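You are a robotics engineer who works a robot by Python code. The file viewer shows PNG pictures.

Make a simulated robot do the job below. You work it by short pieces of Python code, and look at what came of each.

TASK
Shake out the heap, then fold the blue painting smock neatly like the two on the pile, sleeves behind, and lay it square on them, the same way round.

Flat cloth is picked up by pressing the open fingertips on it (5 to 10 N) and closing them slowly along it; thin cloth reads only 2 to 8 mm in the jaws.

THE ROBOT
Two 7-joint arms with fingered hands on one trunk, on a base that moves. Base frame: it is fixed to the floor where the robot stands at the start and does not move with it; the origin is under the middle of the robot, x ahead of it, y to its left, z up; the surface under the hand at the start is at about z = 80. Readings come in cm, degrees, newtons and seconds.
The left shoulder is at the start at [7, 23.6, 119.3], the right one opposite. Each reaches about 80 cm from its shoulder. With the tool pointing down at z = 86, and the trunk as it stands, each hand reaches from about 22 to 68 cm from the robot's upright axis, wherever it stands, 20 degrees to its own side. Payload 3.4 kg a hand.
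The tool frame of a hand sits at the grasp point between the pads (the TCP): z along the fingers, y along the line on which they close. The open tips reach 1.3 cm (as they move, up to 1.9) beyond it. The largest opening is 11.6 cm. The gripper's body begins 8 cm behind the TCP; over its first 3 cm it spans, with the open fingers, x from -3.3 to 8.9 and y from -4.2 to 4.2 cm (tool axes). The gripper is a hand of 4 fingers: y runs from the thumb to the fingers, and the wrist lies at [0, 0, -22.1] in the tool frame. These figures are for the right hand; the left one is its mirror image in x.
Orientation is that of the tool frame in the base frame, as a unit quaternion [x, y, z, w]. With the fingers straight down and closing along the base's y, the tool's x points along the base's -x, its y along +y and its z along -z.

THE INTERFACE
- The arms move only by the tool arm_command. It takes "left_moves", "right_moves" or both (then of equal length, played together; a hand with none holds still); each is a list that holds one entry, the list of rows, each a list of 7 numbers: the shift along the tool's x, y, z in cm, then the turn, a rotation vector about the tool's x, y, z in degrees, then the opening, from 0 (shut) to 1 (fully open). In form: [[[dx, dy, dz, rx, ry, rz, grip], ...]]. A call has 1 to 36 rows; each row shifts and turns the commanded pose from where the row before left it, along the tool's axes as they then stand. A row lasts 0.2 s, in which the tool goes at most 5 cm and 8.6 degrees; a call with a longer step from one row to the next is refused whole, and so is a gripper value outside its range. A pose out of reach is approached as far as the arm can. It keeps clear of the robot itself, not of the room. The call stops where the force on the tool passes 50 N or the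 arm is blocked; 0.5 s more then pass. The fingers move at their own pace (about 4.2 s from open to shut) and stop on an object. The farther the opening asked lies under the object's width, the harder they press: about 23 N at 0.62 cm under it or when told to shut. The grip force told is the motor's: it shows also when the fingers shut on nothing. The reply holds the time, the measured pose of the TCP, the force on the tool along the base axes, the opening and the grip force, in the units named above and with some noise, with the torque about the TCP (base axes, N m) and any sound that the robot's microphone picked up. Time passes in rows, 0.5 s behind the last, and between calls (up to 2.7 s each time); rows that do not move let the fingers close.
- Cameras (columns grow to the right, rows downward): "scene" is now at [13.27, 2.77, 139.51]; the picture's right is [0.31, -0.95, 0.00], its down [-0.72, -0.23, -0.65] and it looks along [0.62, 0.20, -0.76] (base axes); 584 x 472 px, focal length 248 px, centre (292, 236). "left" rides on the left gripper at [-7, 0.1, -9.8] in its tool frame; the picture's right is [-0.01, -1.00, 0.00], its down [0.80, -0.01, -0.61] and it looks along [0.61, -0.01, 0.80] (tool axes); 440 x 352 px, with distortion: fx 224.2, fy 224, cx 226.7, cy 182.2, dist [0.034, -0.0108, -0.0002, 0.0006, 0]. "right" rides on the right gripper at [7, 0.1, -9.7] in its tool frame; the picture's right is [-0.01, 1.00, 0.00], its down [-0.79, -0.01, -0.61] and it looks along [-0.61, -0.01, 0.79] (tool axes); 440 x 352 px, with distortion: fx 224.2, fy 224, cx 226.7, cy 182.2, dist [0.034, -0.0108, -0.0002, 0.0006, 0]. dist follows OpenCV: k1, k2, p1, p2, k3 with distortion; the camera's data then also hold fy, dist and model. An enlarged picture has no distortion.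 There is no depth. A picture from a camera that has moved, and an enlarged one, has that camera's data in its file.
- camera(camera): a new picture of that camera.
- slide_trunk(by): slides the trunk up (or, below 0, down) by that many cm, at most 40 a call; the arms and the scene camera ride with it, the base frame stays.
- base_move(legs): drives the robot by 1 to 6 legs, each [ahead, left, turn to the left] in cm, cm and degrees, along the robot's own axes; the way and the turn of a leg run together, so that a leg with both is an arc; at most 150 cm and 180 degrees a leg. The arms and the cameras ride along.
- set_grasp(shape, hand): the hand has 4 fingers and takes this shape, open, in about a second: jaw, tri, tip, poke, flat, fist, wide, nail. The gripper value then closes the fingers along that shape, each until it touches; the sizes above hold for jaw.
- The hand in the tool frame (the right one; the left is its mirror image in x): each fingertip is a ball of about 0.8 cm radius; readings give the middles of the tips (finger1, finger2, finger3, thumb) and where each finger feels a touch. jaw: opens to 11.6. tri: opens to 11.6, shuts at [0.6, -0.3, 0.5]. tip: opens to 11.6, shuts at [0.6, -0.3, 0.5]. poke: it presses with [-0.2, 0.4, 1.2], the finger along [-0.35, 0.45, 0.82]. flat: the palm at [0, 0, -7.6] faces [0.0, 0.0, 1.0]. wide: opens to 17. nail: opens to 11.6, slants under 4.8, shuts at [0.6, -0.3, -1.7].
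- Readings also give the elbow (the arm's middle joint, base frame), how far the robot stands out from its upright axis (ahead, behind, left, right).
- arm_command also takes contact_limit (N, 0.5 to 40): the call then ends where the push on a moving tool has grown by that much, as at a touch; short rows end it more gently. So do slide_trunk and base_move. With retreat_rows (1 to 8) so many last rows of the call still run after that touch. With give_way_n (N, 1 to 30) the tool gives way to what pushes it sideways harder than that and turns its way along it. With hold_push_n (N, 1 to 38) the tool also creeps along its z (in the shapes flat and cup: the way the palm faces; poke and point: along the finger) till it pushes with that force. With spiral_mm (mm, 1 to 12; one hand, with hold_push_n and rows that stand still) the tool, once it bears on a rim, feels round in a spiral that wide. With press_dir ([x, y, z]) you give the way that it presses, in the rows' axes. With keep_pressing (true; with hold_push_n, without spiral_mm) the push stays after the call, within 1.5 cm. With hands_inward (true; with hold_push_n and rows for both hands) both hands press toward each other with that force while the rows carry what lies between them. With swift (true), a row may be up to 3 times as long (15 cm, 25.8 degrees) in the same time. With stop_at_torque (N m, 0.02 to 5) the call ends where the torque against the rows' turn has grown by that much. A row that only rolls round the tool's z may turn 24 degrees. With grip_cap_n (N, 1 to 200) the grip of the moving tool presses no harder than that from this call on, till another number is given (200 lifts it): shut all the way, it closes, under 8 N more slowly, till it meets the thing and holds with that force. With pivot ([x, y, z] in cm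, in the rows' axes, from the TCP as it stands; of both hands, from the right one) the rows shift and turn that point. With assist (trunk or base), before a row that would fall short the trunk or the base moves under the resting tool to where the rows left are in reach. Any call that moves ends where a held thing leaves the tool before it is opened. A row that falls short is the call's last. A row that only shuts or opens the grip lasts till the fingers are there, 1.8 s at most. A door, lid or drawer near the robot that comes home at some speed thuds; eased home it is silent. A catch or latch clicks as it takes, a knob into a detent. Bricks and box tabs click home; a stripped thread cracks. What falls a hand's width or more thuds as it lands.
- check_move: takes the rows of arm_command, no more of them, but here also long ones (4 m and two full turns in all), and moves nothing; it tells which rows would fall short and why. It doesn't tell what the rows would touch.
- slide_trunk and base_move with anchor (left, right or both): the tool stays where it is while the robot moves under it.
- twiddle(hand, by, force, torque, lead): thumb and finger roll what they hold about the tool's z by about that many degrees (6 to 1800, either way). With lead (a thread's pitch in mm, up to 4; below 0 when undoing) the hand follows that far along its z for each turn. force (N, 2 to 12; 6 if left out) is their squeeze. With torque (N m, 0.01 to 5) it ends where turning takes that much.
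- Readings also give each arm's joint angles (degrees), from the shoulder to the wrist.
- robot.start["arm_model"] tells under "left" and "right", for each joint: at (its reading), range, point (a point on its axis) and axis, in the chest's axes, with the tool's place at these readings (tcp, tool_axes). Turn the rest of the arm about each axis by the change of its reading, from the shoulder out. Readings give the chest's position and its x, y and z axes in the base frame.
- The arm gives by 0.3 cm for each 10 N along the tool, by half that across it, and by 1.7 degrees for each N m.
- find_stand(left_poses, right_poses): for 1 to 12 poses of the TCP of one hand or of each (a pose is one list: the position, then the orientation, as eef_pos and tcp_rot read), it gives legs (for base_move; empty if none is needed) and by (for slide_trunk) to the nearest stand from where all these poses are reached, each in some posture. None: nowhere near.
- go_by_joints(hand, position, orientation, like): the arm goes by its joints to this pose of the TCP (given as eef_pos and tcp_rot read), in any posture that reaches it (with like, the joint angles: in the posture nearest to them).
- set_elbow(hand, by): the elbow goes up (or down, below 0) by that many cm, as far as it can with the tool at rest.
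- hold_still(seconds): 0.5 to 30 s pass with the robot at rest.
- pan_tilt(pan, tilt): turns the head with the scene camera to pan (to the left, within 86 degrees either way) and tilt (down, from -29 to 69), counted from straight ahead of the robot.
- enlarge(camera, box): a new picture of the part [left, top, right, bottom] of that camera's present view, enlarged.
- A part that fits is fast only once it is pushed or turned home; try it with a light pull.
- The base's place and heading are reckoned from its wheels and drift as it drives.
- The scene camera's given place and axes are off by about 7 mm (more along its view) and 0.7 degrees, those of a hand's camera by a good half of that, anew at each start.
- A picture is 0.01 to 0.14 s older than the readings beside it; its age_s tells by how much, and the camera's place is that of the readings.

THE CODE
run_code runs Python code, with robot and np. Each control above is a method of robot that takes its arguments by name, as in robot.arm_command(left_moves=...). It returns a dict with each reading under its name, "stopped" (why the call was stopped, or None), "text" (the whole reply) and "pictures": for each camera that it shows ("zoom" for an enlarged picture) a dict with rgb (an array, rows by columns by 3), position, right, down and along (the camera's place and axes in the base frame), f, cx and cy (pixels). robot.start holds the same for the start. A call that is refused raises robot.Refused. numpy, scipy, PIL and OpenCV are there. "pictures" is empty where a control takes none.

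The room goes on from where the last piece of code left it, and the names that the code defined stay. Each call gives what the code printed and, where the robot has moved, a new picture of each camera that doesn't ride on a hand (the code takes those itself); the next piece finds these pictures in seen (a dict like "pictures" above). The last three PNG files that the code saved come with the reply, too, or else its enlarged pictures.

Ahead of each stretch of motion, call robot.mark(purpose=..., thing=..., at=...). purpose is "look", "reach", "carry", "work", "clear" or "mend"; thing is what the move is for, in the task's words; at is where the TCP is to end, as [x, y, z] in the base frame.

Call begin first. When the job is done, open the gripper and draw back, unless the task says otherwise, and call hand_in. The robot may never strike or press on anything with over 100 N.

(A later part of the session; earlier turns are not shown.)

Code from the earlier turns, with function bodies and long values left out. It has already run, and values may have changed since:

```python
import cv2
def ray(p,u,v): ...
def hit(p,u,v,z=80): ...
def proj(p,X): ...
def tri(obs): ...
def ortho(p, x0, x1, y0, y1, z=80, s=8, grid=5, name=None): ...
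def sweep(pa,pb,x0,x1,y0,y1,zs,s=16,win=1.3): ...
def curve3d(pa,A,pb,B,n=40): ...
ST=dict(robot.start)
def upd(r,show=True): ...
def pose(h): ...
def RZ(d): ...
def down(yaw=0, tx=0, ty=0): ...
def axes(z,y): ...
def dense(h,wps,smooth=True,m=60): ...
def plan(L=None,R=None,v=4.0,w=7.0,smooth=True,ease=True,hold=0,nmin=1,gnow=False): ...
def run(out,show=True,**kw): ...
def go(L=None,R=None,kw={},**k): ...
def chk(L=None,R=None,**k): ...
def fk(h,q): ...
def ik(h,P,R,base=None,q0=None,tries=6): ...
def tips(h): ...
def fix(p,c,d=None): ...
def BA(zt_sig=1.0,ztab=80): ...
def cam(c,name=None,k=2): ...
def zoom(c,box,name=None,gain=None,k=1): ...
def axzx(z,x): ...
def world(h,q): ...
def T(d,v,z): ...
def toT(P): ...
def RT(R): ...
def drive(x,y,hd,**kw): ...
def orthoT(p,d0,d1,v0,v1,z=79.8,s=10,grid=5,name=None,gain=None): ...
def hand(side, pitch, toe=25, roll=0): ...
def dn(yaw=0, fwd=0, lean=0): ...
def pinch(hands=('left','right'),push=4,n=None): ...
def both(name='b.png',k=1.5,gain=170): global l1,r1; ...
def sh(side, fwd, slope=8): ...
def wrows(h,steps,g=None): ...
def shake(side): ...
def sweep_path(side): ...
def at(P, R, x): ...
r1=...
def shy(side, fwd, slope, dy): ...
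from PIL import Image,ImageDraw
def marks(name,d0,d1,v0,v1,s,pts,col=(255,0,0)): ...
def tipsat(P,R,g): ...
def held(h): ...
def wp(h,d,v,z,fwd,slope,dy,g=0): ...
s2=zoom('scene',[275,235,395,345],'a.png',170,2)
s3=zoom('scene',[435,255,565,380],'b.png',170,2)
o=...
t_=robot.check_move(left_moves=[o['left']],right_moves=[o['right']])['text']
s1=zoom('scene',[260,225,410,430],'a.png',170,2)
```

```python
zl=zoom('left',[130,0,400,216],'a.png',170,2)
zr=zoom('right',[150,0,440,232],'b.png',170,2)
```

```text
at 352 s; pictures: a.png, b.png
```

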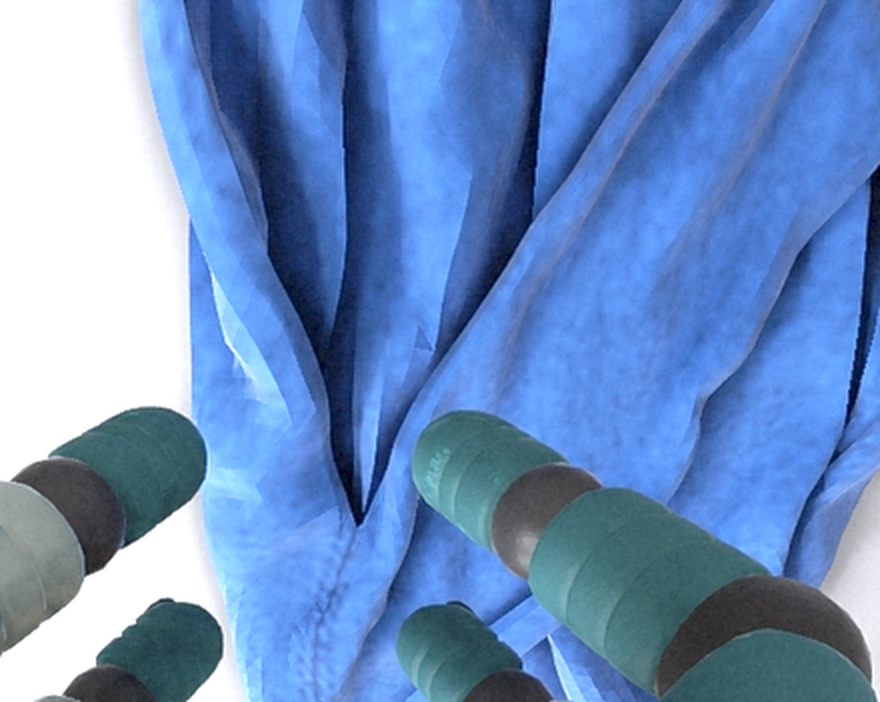

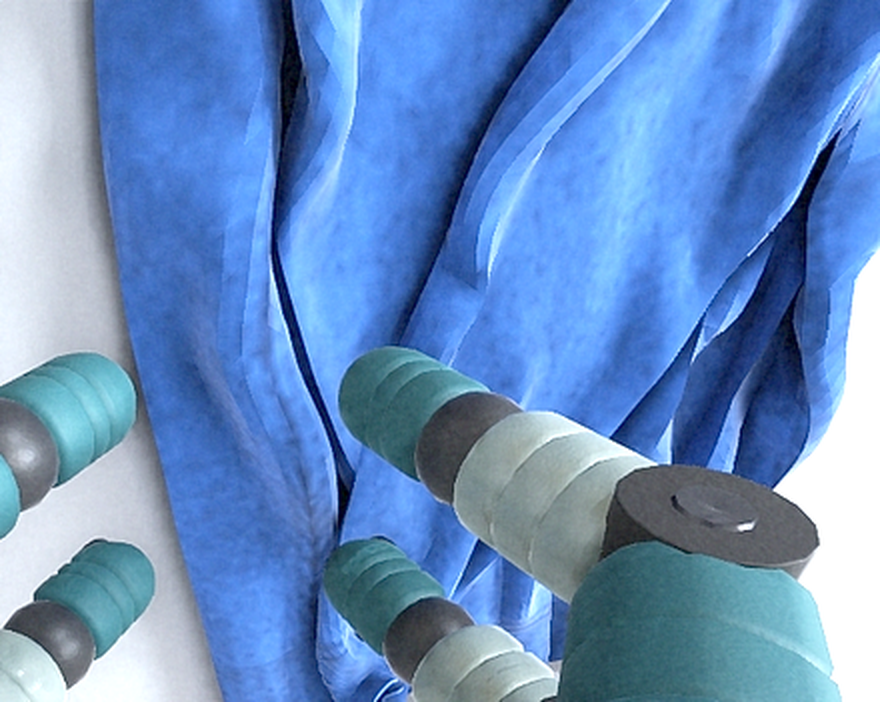

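```python
from scipy.ndimage import gaussian_filter as gf
def hmap(views,d0,d1,v0,v1,zs,s=10,sig=3.0):
    C=[]
    for z in zs:
        I=[];M=[]
        for p in views:
            im=orthoT(p,d0,d1,v0,v1,z,s,0).astype(float)
            m=(im[...,2]>im[...,1]*1.35+3)&(im[...,2]>im[...,0]*1.6)
            g=np.log(im.sum(2)+20);m=m.astype(float)
            g=gf(g,.7);g=g-gf(g*m,4)/(gf(m,4)+1e-3)
            I.append(g*m);M.append(m)
        num=0;den=0
        for i in range(len(I)):
            for j in range(i+1,len(I)):
                w=gf(M[i]*M[j],sig)
                c=gf(I[i]*I[j],sig)/np.sqrt(gf(I[i]**2*M[j],sig)*gf(I[j]**2*M[i],sig)+1e-8)
                num=num+c*w**2;den=den+w**2
        C.append(num/(den+.3))
    C=gf(np.array(C),(0.8,1.5,1.5));k=C.argmax(0);return np.array(zs)[k],C.max(0)
def showh(H,Q,d0,d1,v0,v1,name,z0=80,z1=84,s=10,k=2.2,th=.25):
    im=cv2.applyColorMap(np.clip((H-z0)/(z1-z0)*255,0,255).astype(np.uint8),cv2.COLORMAP_TURBO)[...,::-1].copy();im[Q<th]=90
    im=cv2.resize(im,None,fx=k,fy=k,interpolation=cv2.INTER_NEAREST)
    for d in range(int(d0),int(d1),2): cv2.putText(im,str(d),(2,int((d1-d)*s*k)+4),0,.4,(255,255,255),1)
    for v in range(int(v0),int(v1),2): cv2.putText(im,str(v),(int((v1-v)*s*k)-10,12),0,.4,(255,255,255),1)
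    Image.fromarray(im).save(name)
zl2=zoom('left',[130,0,440,248]);zr2=zoom('right',[130,0,440,248])
zs=np.arange(79.6,85.01,.15)
H,Q=hmap([s1,zl2,zr2],0,46,-56,-26,zs)
showh(H,Q,0,46,-56,-26,'a.png')
for d in (14,18,20,22,24,26,28,30):
    i=int((46-d)*10);print(d,' '.join('%d:%.1f'%(v,H[i,int((-26-v)*10)]-80) if Q[i,int((-26-v)*10)]>.25 else '%d:-'%v for v in range(-30,-53,-1)))
```

```text
14 -30:1.1 -31:1.7 -32:2.0 -33:2.0 -34:1.3 -35:1.1 -36:3.4 -37:- -38:- -39:- -40:-0.4 -41:1.3 -42:2.3 -43:3.2 -44:- -45:- -46:- -47:- -48:- -49:- -50:- -51:- -52:-
18 -30:1.3 -31:1.4 -32:1.6 -33:2.0 -34:4.1 -35:1.3 -36:1.3 -37:1.1 -38:1.1 -39:- -40:- -41:- -42:- -43:- -44:- -45:- -46:- -47:- -48:2.3 -49:2.3 -50:2.0 -51:- -52:-
20 -30:1.7 -31:1.6 -32:1.4 -33:4.4 -34:2.3 -35:1.7 -36:1.4 -37:4.4 -38:1.1 -39:4.1 -40:2.2 -41:2.5 -42:5.0 -43:1.9 -44:2.0 -45:1.0 -46:- -47:2.5 -48:2.3 -49:2.3 -50:2.2 -51:1.1 -52:-
22 -30:1.4 -31:1.9 -32:1.6 -33:1.6 -34:1.4 -35:2.2 -36:1.4 -37:1.1 -38:0.7 -39:1.3 -40:- -41:1.4 -42:1.7 -43:1.7 -44:1.7 -45:2.0 -46:1.1 -47:2.3 -48:2.3 -49:2.3 -50:2.6 -51:- -52:-
24 -30:2.6 -31:1.9 -32:1.7 -33:1.3 -34:4.4 -35:1.7 -36:1.6 -37:1.4 -38:1.3 -39:1.4 -40:1.4 -41:4.3 -42:- -43:2.2 -44:1.6 -45:1.6 -46:1.1 -47:2.0 -48:2.0 -49:4.6 -50:2.0 -51:2.2 -52:-
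26 -30:2.2 -31:1.9 -32:1.9 -33:1.1 -34:-0.1 -35:3.8 -36:4.0 -37:2.2 -38:1.6 -39:1.4 -40:1.4 -41:1.6 -42:1.4 -43:1.9 -44:- -45:1.4 -46:4.6 -47:2.0 -48:2.0 -49:2.8 -50:2.0 -51:1.9 -52:-
28 -30:2.8 -31:2.6 -32:0.1 -33:1.4 -34:- -35:1.7 -36:2.0 -37:- -38:2.0 -39:4.7 -40:1.7 -41:1.7 -42:1.4 -43:0.1 -44:3.7 -45:1.4 -46:1.9 -47:2.0 -48:-0.1 -49:0.7 -50:- -51:- -52:-
30 -30:1.3 -31:1.3 -32:1.7 -33:1.7 -34:1.3 -35:1.9 -36:1.7 -37:1.1 -38:0.7 -39:2.2 -40:4.3 -41:1.6 -42:2.2 -43:1.6 -44:1.9 -45:2.2 -46:2.2 -47:2.2 -48:2.5 -49:- -50:- -51:- -52:-
at 352 s; pictures: a.png
```

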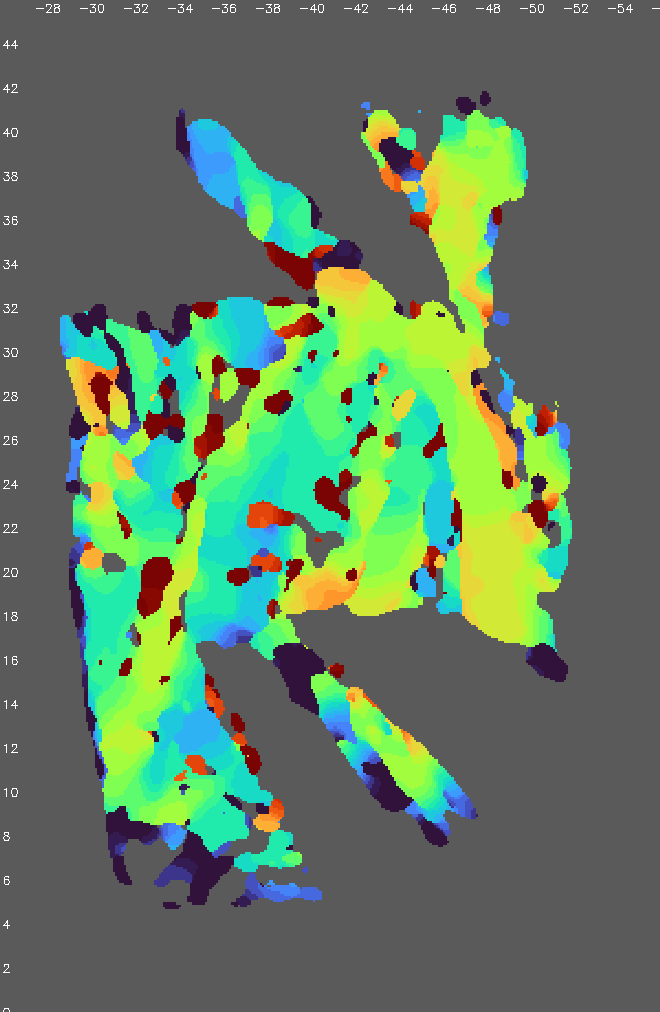

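```python
robot.mark(purpose='mend',thing='side flaps of the smock',at=list(map(float,T(24.5,-31.3,82.3))))
o=plan(L=[(T(24.5,-31.2,85),dn(16,0,-4),0.24),(T(24.5,-31.3,82.3),dn(18,0,-2),0.24)],
       R=[(T(22.3,-48.6,85),dn(0,0,4),0.23),(T(22.0,-48.4,82.25),dn(0,0,2),0.23)],v=2.2,w=5)
t_=robot.check_move(left_moves=[o['left']],right_moves=[o['right']])['text'];print(t_)
if 'every row is in reach' in t_: run(o)
both('c.png')
print(toT(pose('left')[0]),toT(pose('right')[0]))
```

```text
every row is in reach
left fingertips at the last pose, as now bent (base frame): [[59.5, 34.9, 81.7], [56.1, 33.3, 81.7], [58.1, 29.1, 81.9], [61.5, 30.8, 81.8]]
right fingertips at the last pose, as now bent (base frame): [[56.2, 16.9, 81.9], [60.0, 17.4, 81.9], [60.6, 12.6, 81.7], [56.9, 12.2, 81.7]]
t 353.9 stopped None
  left [58.75 32.08 82.29] z [ 0.01 -0.03 -1.  ] F [-0.8, 0.0, 0.5] w 2.77 gf 0.1 J [97.2, 28.2, -127.5, 104.0, -91.9, 53.6, 2.2]
  right [58.38 14.82 82.29] z [-0.    0.04 -1.  ] F [0.3, -0.3, 0.4] w 2.52 gf 0.1 J [83.8, 28.5, -112.0, 105.5, 77.5, -65.7, -9.4]
[ 24.51 -31.34  82.29] [ 22.04 -48.43  82.29]
at 354 s; pictures: scene, c.png
```

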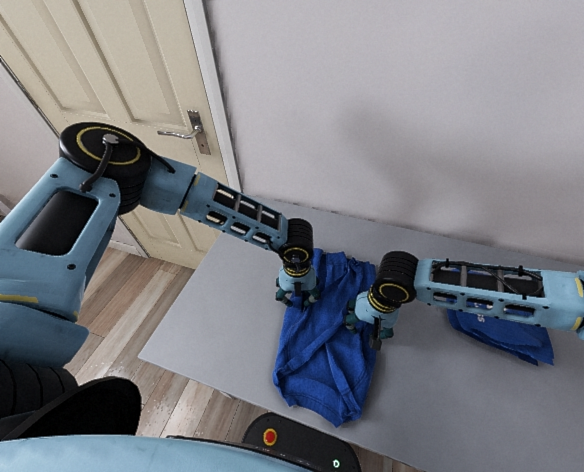

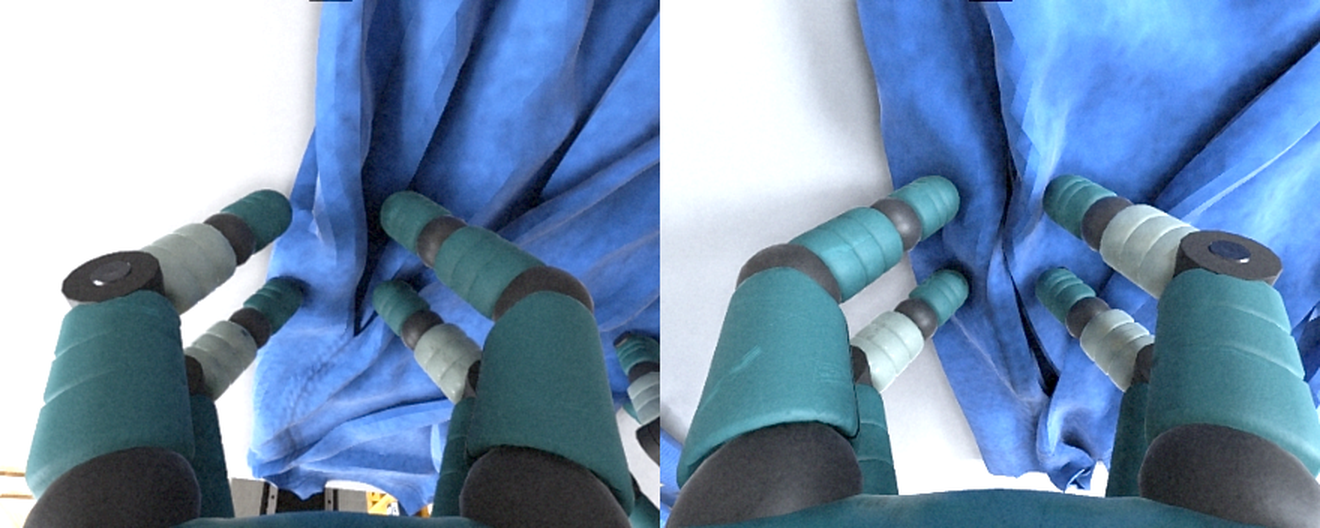

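```python
o=plan(L=[(T(24.2,-32.3,82.25),dn(18,0,-2),0)],R=[(T(22.0,-47.8,82.2),dn(0,0,2),0)],v=1,w=5,nmin=6,ease=False,hold=2)
run(o)
for h in('left','right'):print(ST[h+'_fingertips'])
both('c.png')
```

```text
t 355.6 stopped None
  left [58.58 31.07 82.3 ] z [ 0.   -0.03 -1.  ] F [-0.9, 0.2, 0.0] w 1.44 gf 23.0 J [96.6, 26.8, -126.7, 103.4, -91.2, 54.0, 2.8]
  right [58.24 15.39 82.22] z [-0.    0.04 -1.  ] F [0.7, -0.6, 1.4] w 1.51 gf 23.2 J [83.5, 27.4, -111.8, 105.0, 77.4, -65.8, -8.8]
[[-1.86, 0.66, -0.03], [1.98, 0.7, 0.15], [1.98, -0.78, 0.23], [-1.88, -0.91, 0.18]]
[[1.95, 0.59, 0.11], [-1.93, 0.87, 0.18], [-1.85, -0.76, 0.12], [1.79, -1.06, 0.19]]
at 357 s; pictures: scene, c.png
```

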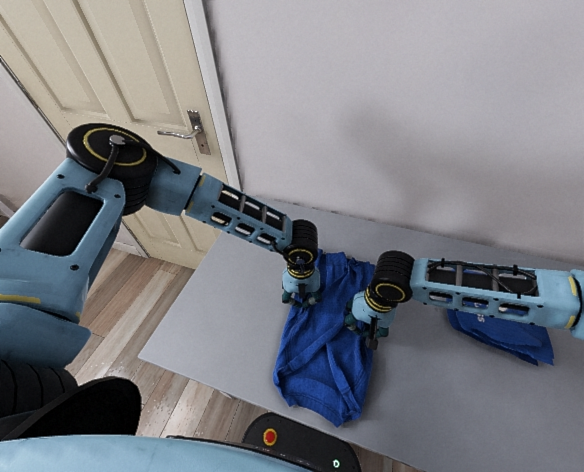

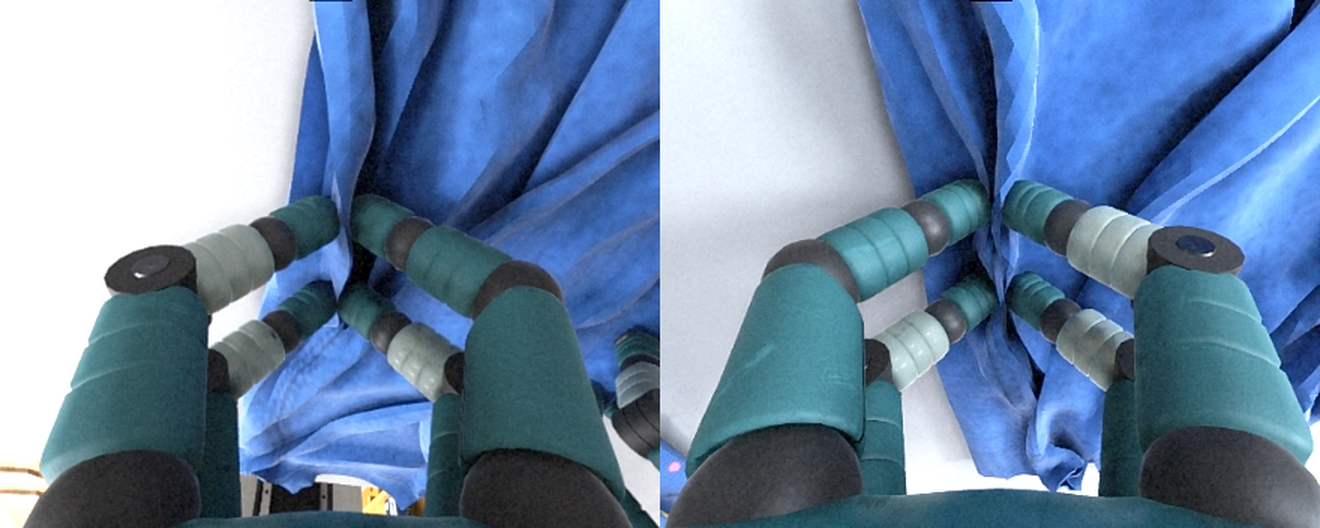

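```python
robot.mark(purpose='mend',thing='side flaps of the smock',at=list(map(float,T(22,-44,83.8))))
o=plan(L=[(T(24.2,-32.6,83.6),dn(14,0,-6),0),(T(24.2,-33.6,84.0),dn(8,0,-14),0)],R=[(T(22.0,-46.6,83.7),dn(0,0,6),0),(T(22.0,-44.3,83.9),dn(0,0,13),0)],v=1,w=4)
t_=robot.check_move(left_moves=[o['left']],right_moves=[o['right']])['text'];print(t_)
if 'every row is in reach' in t_: run(o)
s1=zoom('scene',[260,225,410,430],'a.png',170,2);orthoT(s1,-2,48,-58,-24,81,22,2,'b.png',170)
both('c.png')
```

```text
every row is in reach
left fingertips at the last pose, as now bent (base frame): [[60.4, 30.8, 83.7], [56.7, 29.8, 83.8], [57.1, 28.5, 84.0], [60.8, 29.3, 83.9]]
right fingertips at the last pose, as now bent (base frame): [[55.9, 19.3, 83.9], [59.6, 20.0, 83.9], [59.8, 18.4, 83.5], [56.2, 17.7, 83.5]]
t 359.4 stopped None
  left [58.7  29.87 84.  ] z [ 0.03 -0.24 -0.97] F [-0.3, 0.5, -0.1] w 1.37 gf 23.2 J [95.7, 35.8, -123.8, 107.7, -89.6, 46.2, -13.5]
  right [57.85 18.89 83.86] z [-0.03  0.22 -0.97] F [-0.1, -0.7, 0.0] w 1.48 gf 23.0 J [81.5, 30.2, -107.6, 106.8, 78.3, -58.7, -11.0]
at 359 s; pictures: scene, a.png, b.png, c.png
```

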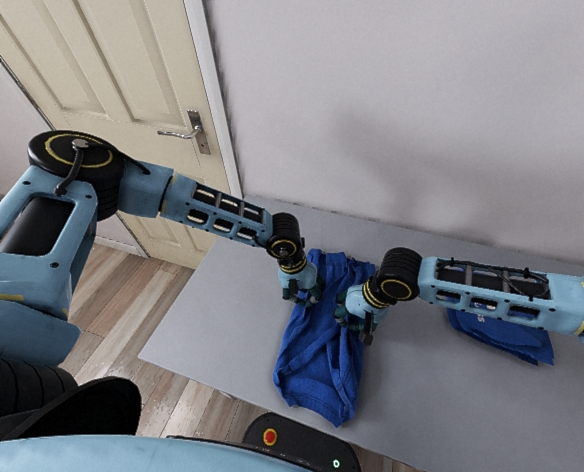

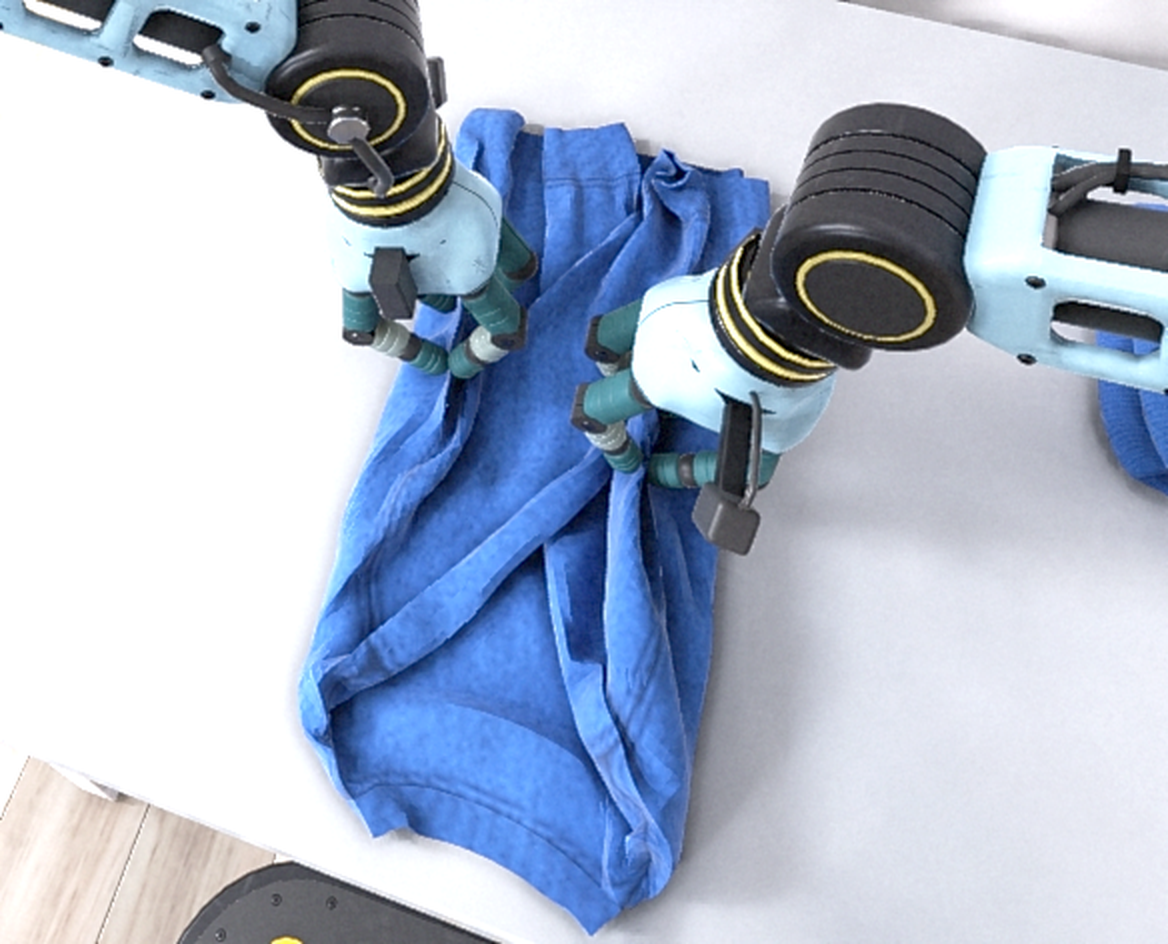

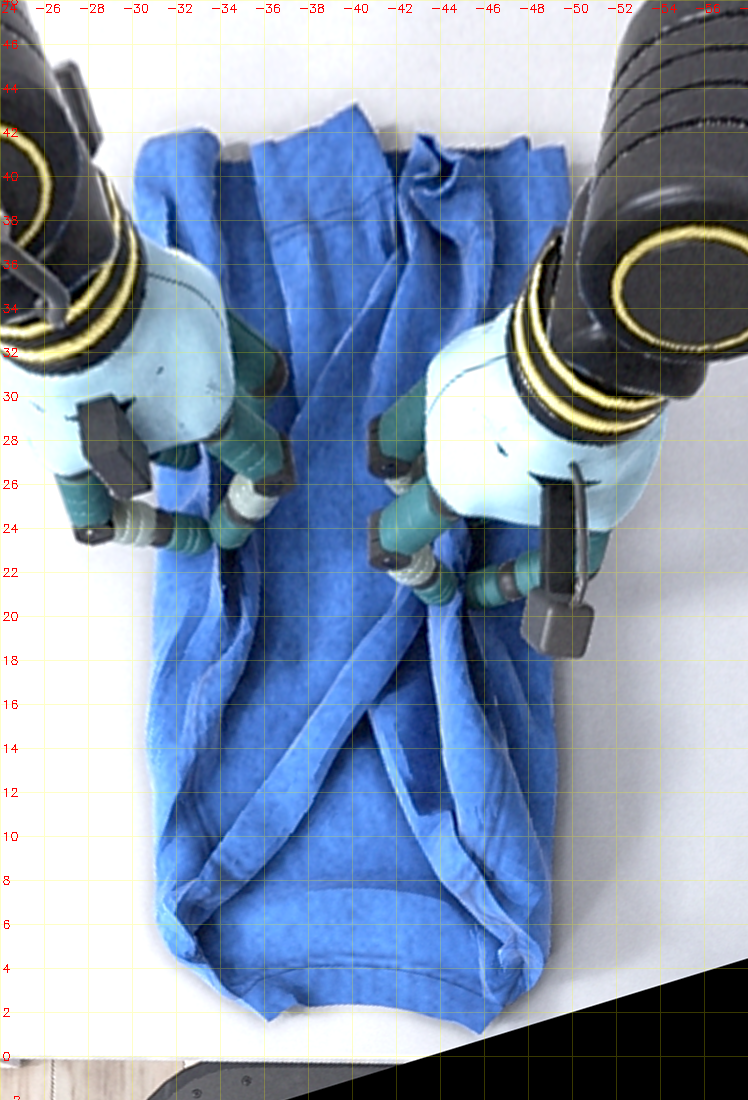

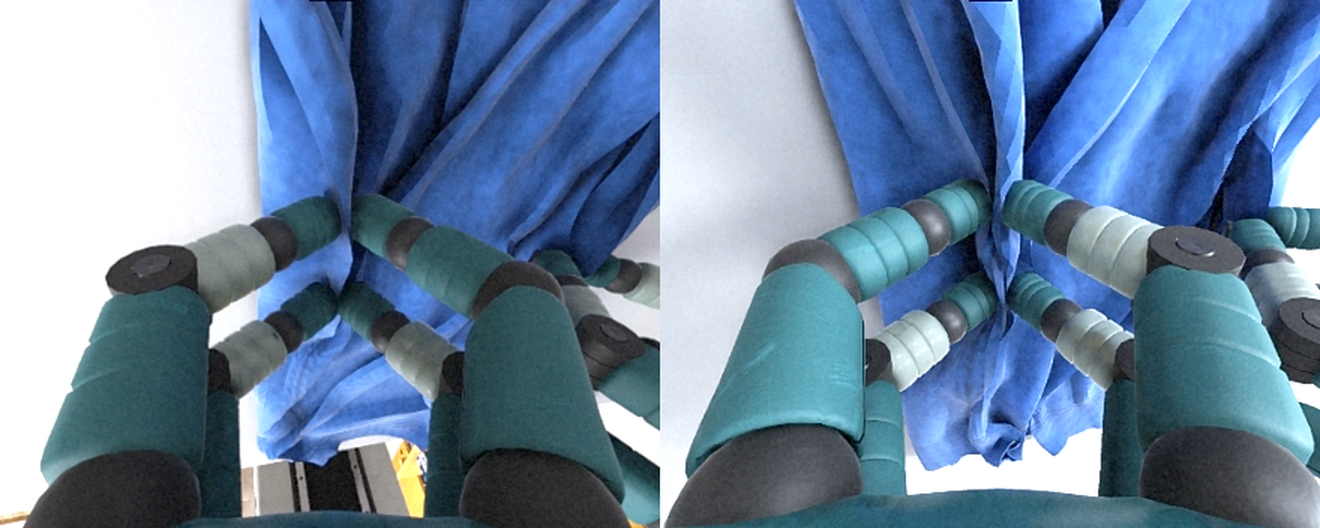

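```python
o=plan(L=[(T(24.3,-33.6,84.0),dn(6,0,-21),0)],R=[(T(22.0,-42.5,83.1),dn(0,0,19),0)],v=1,w=4)
t_=robot.check_move(left_moves=[o['left']],right_moves=[o['right']])['text'];print(t_)
if 'every row is in reach' in t_: run(o)
s1=zoom('scene',[260,225,410,430],'a.png',170,2);orthoT(s1,-2,48,-58,-24,81,22,2,'b.png',170)
r1=cam('right');orthoT(r1,10,46,-58,-28,81,22,2,'c.png',170)
```

```text
every row is in reach
left fingertips at the last pose, as now bent (base frame): [[60.6, 30.7, 83.7], [56.9, 29.8, 83.7], [57.2, 28.5, 84.1], [60.9, 29.2, 84.0]]
right fingertips at the last pose, as now bent (base frame): [[55.6, 21.1, 83.3], [59.4, 21.8, 83.2], [59.6, 20.2, 82.7], [55.9, 19.6, 82.6]]
t 360.5 stopped None
  left [58.79 29.72 84.01] z [ 0.04 -0.36 -0.93] F [-0.3, 1.0, -0.4] w 1.37 gf 23.2 J [93.4, 40.4, -122.8, 107.6, -85.4, 41.0, -23.3]
  right [57.59 20.71 83.18] z [-0.04  0.32 -0.95] F [0.1, -1.2, 0.4] w 1.44 gf 23.3 J [78.4, 30.8, -106.5, 105.8, 77.8, -53.0, -13.0]
at 361 s; pictures: scene, a.png, b.png, c.png
```

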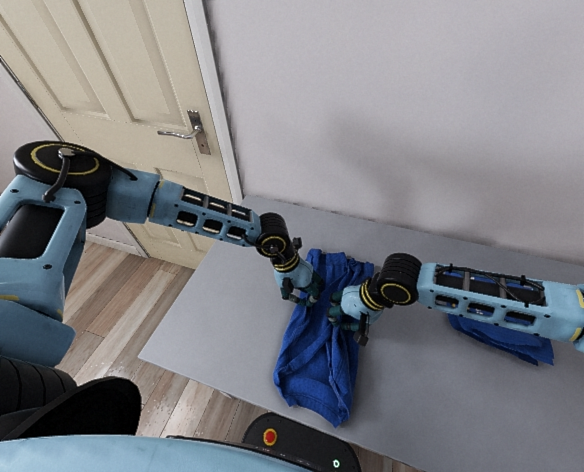

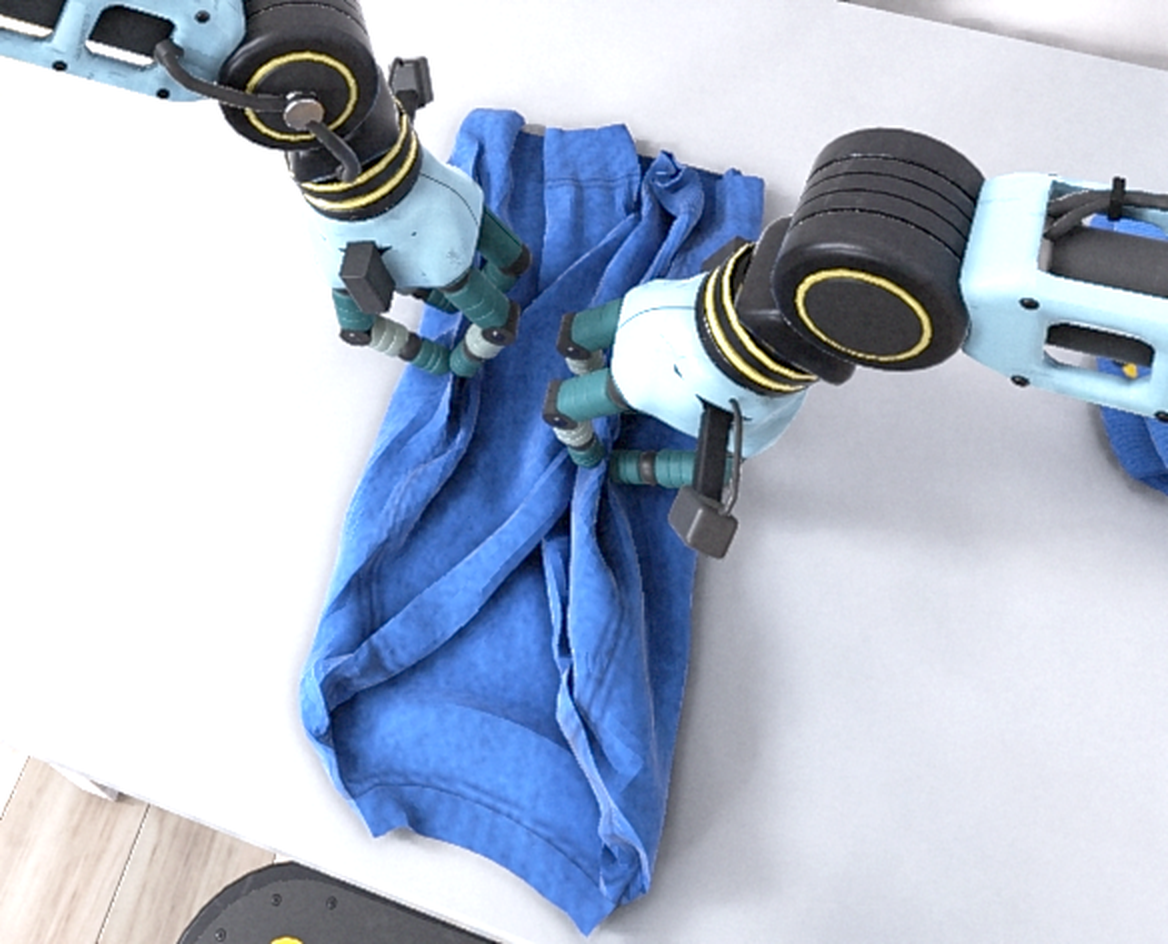

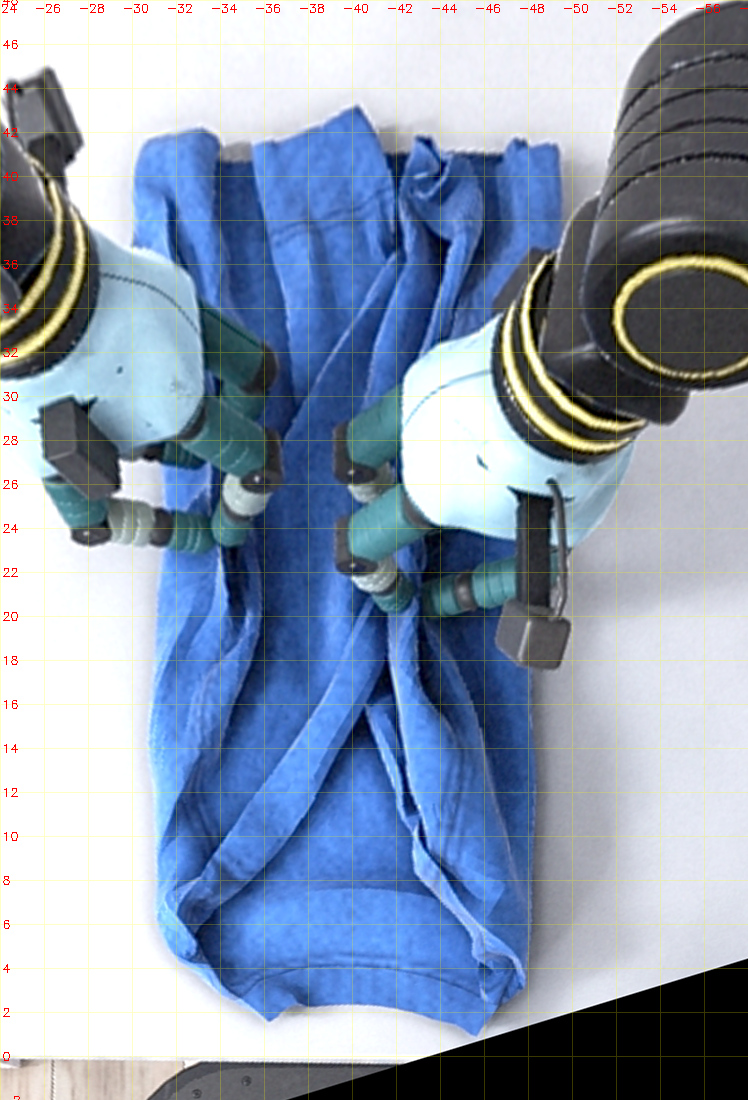

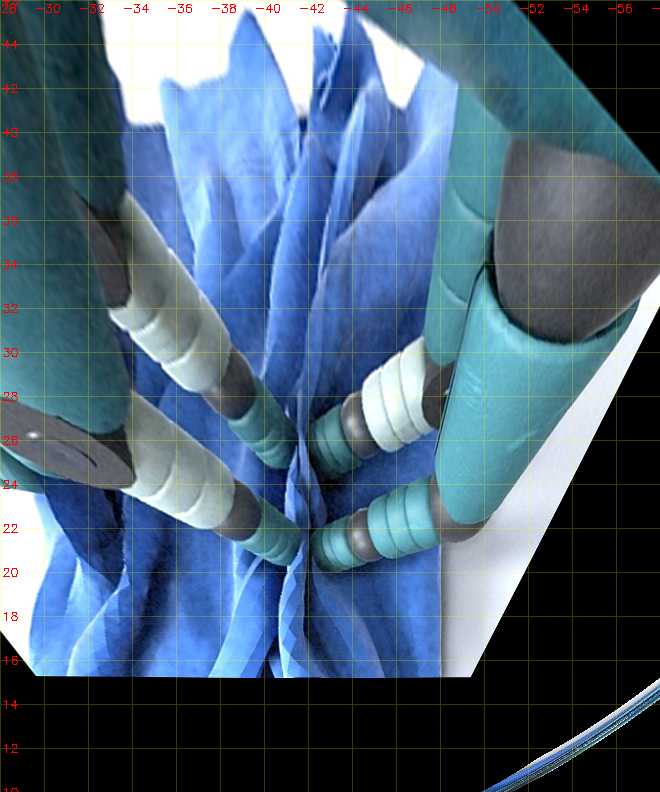

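```python
robot.mark(purpose='mend',thing='left side flap of the smock',at=list(map(float,T(24.3,-38,83.2))))
o=plan(R=[(T(22.0,-42.1,83.4),dn(0,0,19),0.17)],v=1,w=4,nmin=4,ease=False)
print(robot.check_move(right_moves=[o['right']])['text']);run(o)
o=plan(L=[(T(24.3,-33.7,84.0),dn(6,0,-19),0),(T(24.3,-35.2,84.0),dn(4,0,-10),0),(T(24.3,-37.6,83.3),dn(2,0,0),0)],
       R=[(T(22.0,-42.6,86.3),dn(0,0,19),0.2),(T(20,-47.5,89.5),dn(-5,0,16),0.22),(T(17,-54,91),dn(-15,0,12),0.24)],v=2,w=5)
t_=robot.check_move(left_moves=[o['left']],right_moves=[o['right']])['text'];print(t_)
if 'every row is in reach' in t_: run(o)
s1=zoom('scene',[260,225,410,430],'a.png',170,2);orthoT(s1,-2,48,-58,-24,81,22,2,'b.png',170)
l1=cam('left');orthoT(l1,2,44,-56,-24,81,22,2,'c.png',170)
```

```text
every row is in reach
right fingertips at the last pose, as now bent (base frame): [[55.6, 21.5, 83.5], [59.4, 22.2, 83.4], [59.6, 20.7, 83.0], [55.9, 20.0, 82.8]]
t 362.1 stopped None
  left [58.8  29.75 84.  ] z [ 0.04 -0.36 -0.93] F [-0.6, 0.6, -0.4] w 1.37 gf 22.7 J [93.4, 40.4, -122.8, 107.6, -85.4, 41.0, -23.3]
  right [57.57 21.12 83.31] z [-0.04  0.32 -0.95] F [-0.1, -0.8, 0.1] w 2.09 gf 0.0 J [78.4, 30.1, -106.3, 105.4, 77.8, -53.2, -12.6]
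every row is in reach
left fingertips at the last pose, as now bent (base frame): [[61.1, 26.7, 83.2], [57.4, 26.1, 83.1], [57.6, 24.7, 83.0], [61.4, 25.1, 83.0]]
right fingertips at the last pose, as now bent (base frame): [[52.5, 10.8, 91.0], [56.2, 10.2, 90.8], [55.7, 6.7, 90.1], [52.0, 7.1, 90.2]]
t 365.0 stopped None
  left [59.33 25.83 83.28] z [ 0.01 -0.   -1.  ] F [-0.4, 0.3, -0.2] w 1.33 gf 22.8 J [96.0, 16.6, -123.4, 98.1, -88.7, 57.7, -8.4]
  right [54.06  8.62 90.96] z [-0.03  0.21 -0.98] F [-0.4, 0.0, -0.2] w 2.56 gf 0.0 J [89.1, 56.5, -105.2, 131.1, 82.4, -66.3, -0.4]
at 365 s; pictures: scene, a.png, b.png, c.png
```

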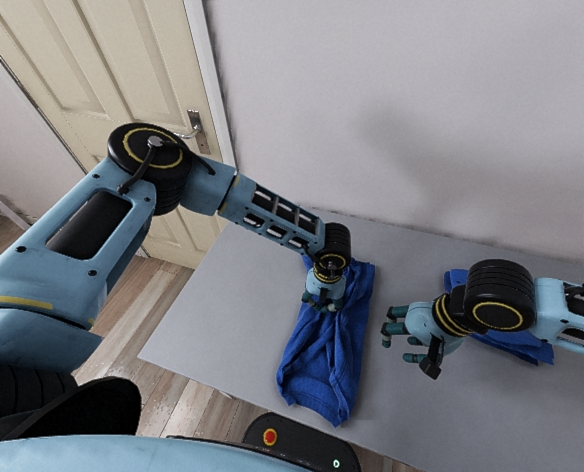

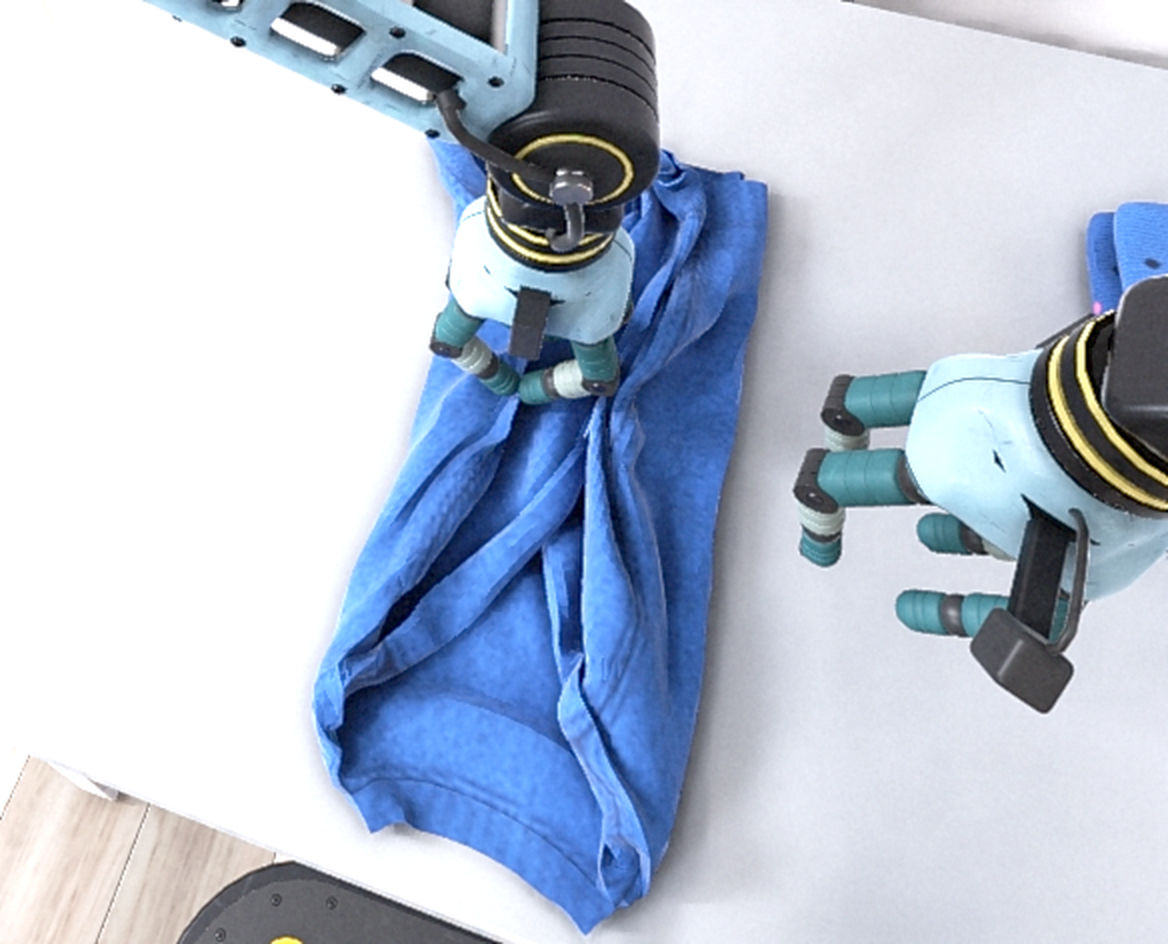

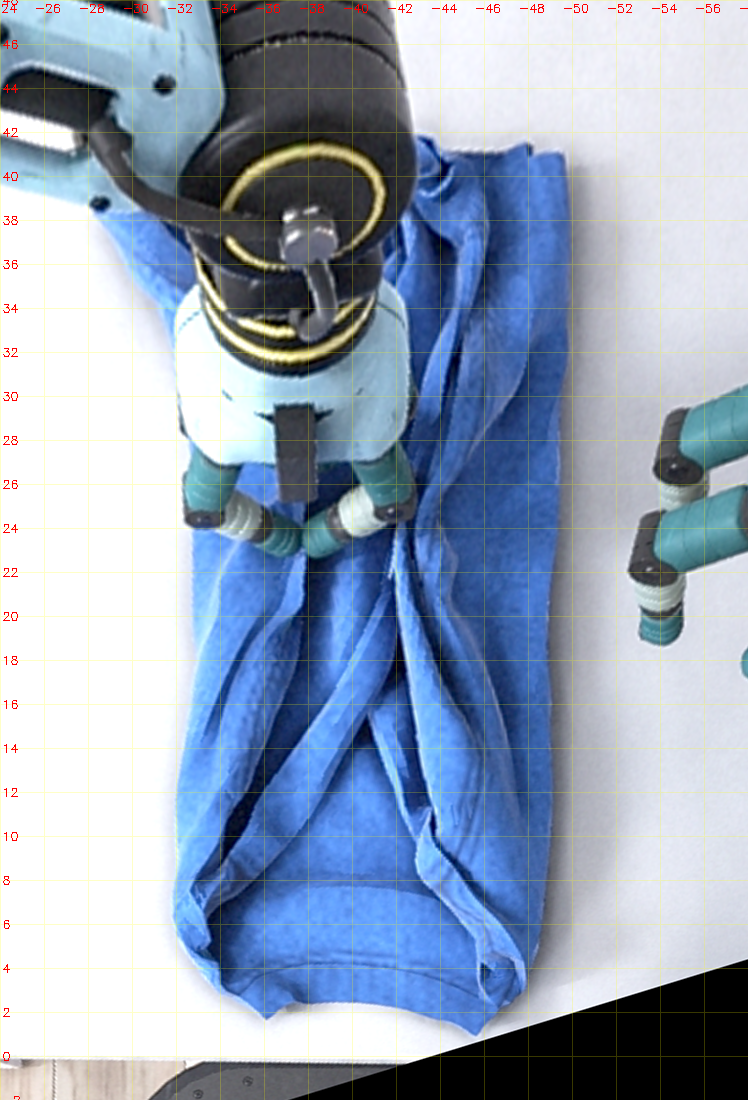

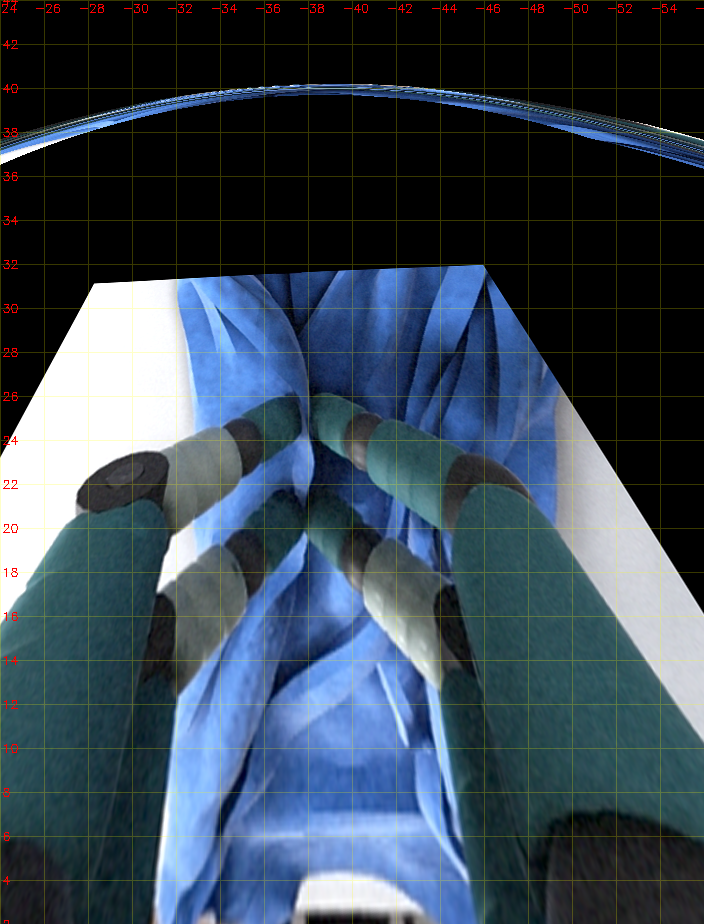

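```python
o=plan(L=[(T(24.5,-39.0,82.8),dn(2,0,3),0)],v=1,w=4);run(o,show=False)
o=plan(L=[(T(24.5,-39.9,83.1),dn(2,0,3),0.17)],v=1,w=4,nmin=4,ease=False);run(o)
robot.mark(purpose='mend',thing='left hem corner of the smock',at=list(map(float,T(37,-28,88))))
o=plan(L=[(T(24.8,-40.3,86.2),dn(2,0,2),0.2),(T(30,-34,90),dn(6,0,-8),0.25),(T(37,-27,89.5),dn(10,0,-14),0.27)],v=3,w=5)
t_=robot.check_move(left_moves=[o['left']])['text'];print(t_)
if 'every row is in reach' in t_: run(o)
s1=zoom('scene',[260,225,410,430],'a.png',170,2);orthoT(s1,-2,48,-58,-20,81,22,2,'b.png',170)
zl=zoom('left',[60,0,400,272],'c.png',170,2)
```

```text
t 367.3 stopped None
  left [59.85 23.64 83.1 ] z [-0.    0.05 -1.  ] F [-0.8, 0.4, -0.3] w 2.02 gf 0.2 J [95.4, 9.6, -123.3, 92.3, -86.3, 60.4, -7.6]
  right [54.06  8.6  90.96] z [-0.03  0.21 -0.98] F [-0.7, -0.6, -0.1] w 2.56 gf 0.0 J [89.0, 56.4, -105.3, 131.0, 82.3, -66.2, -0.4]
every row is in reach
left fingertips at the last pose, as now bent (base frame): [[71.9, 40.0, 88.5], [68.3, 38.9, 88.6], [69.3, 35.5, 89.6], [73.0, 36.6, 89.3]]
t 369.9 stopped None
  left [70.53 37.88 89.46] z [ 0.02 -0.24 -0.97] F [-0.4, 0.0, -0.3] w 3.06 gf 0.0 J [93.6, 35.1, -112.6, 78.4, -70.6, 61.9, -43.6]
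  right [54.06  8.67 90.97] z [-0.03  0.21 -0.98] F [-0.5, -0.5, -0.1] w 2.56 gf 0.0 J [89.0, 56.4, -105.3, 131.1, 82.2, -66.3, -0.4]
at 370 s; pictures: scene, a.png, b.png, c.png
```

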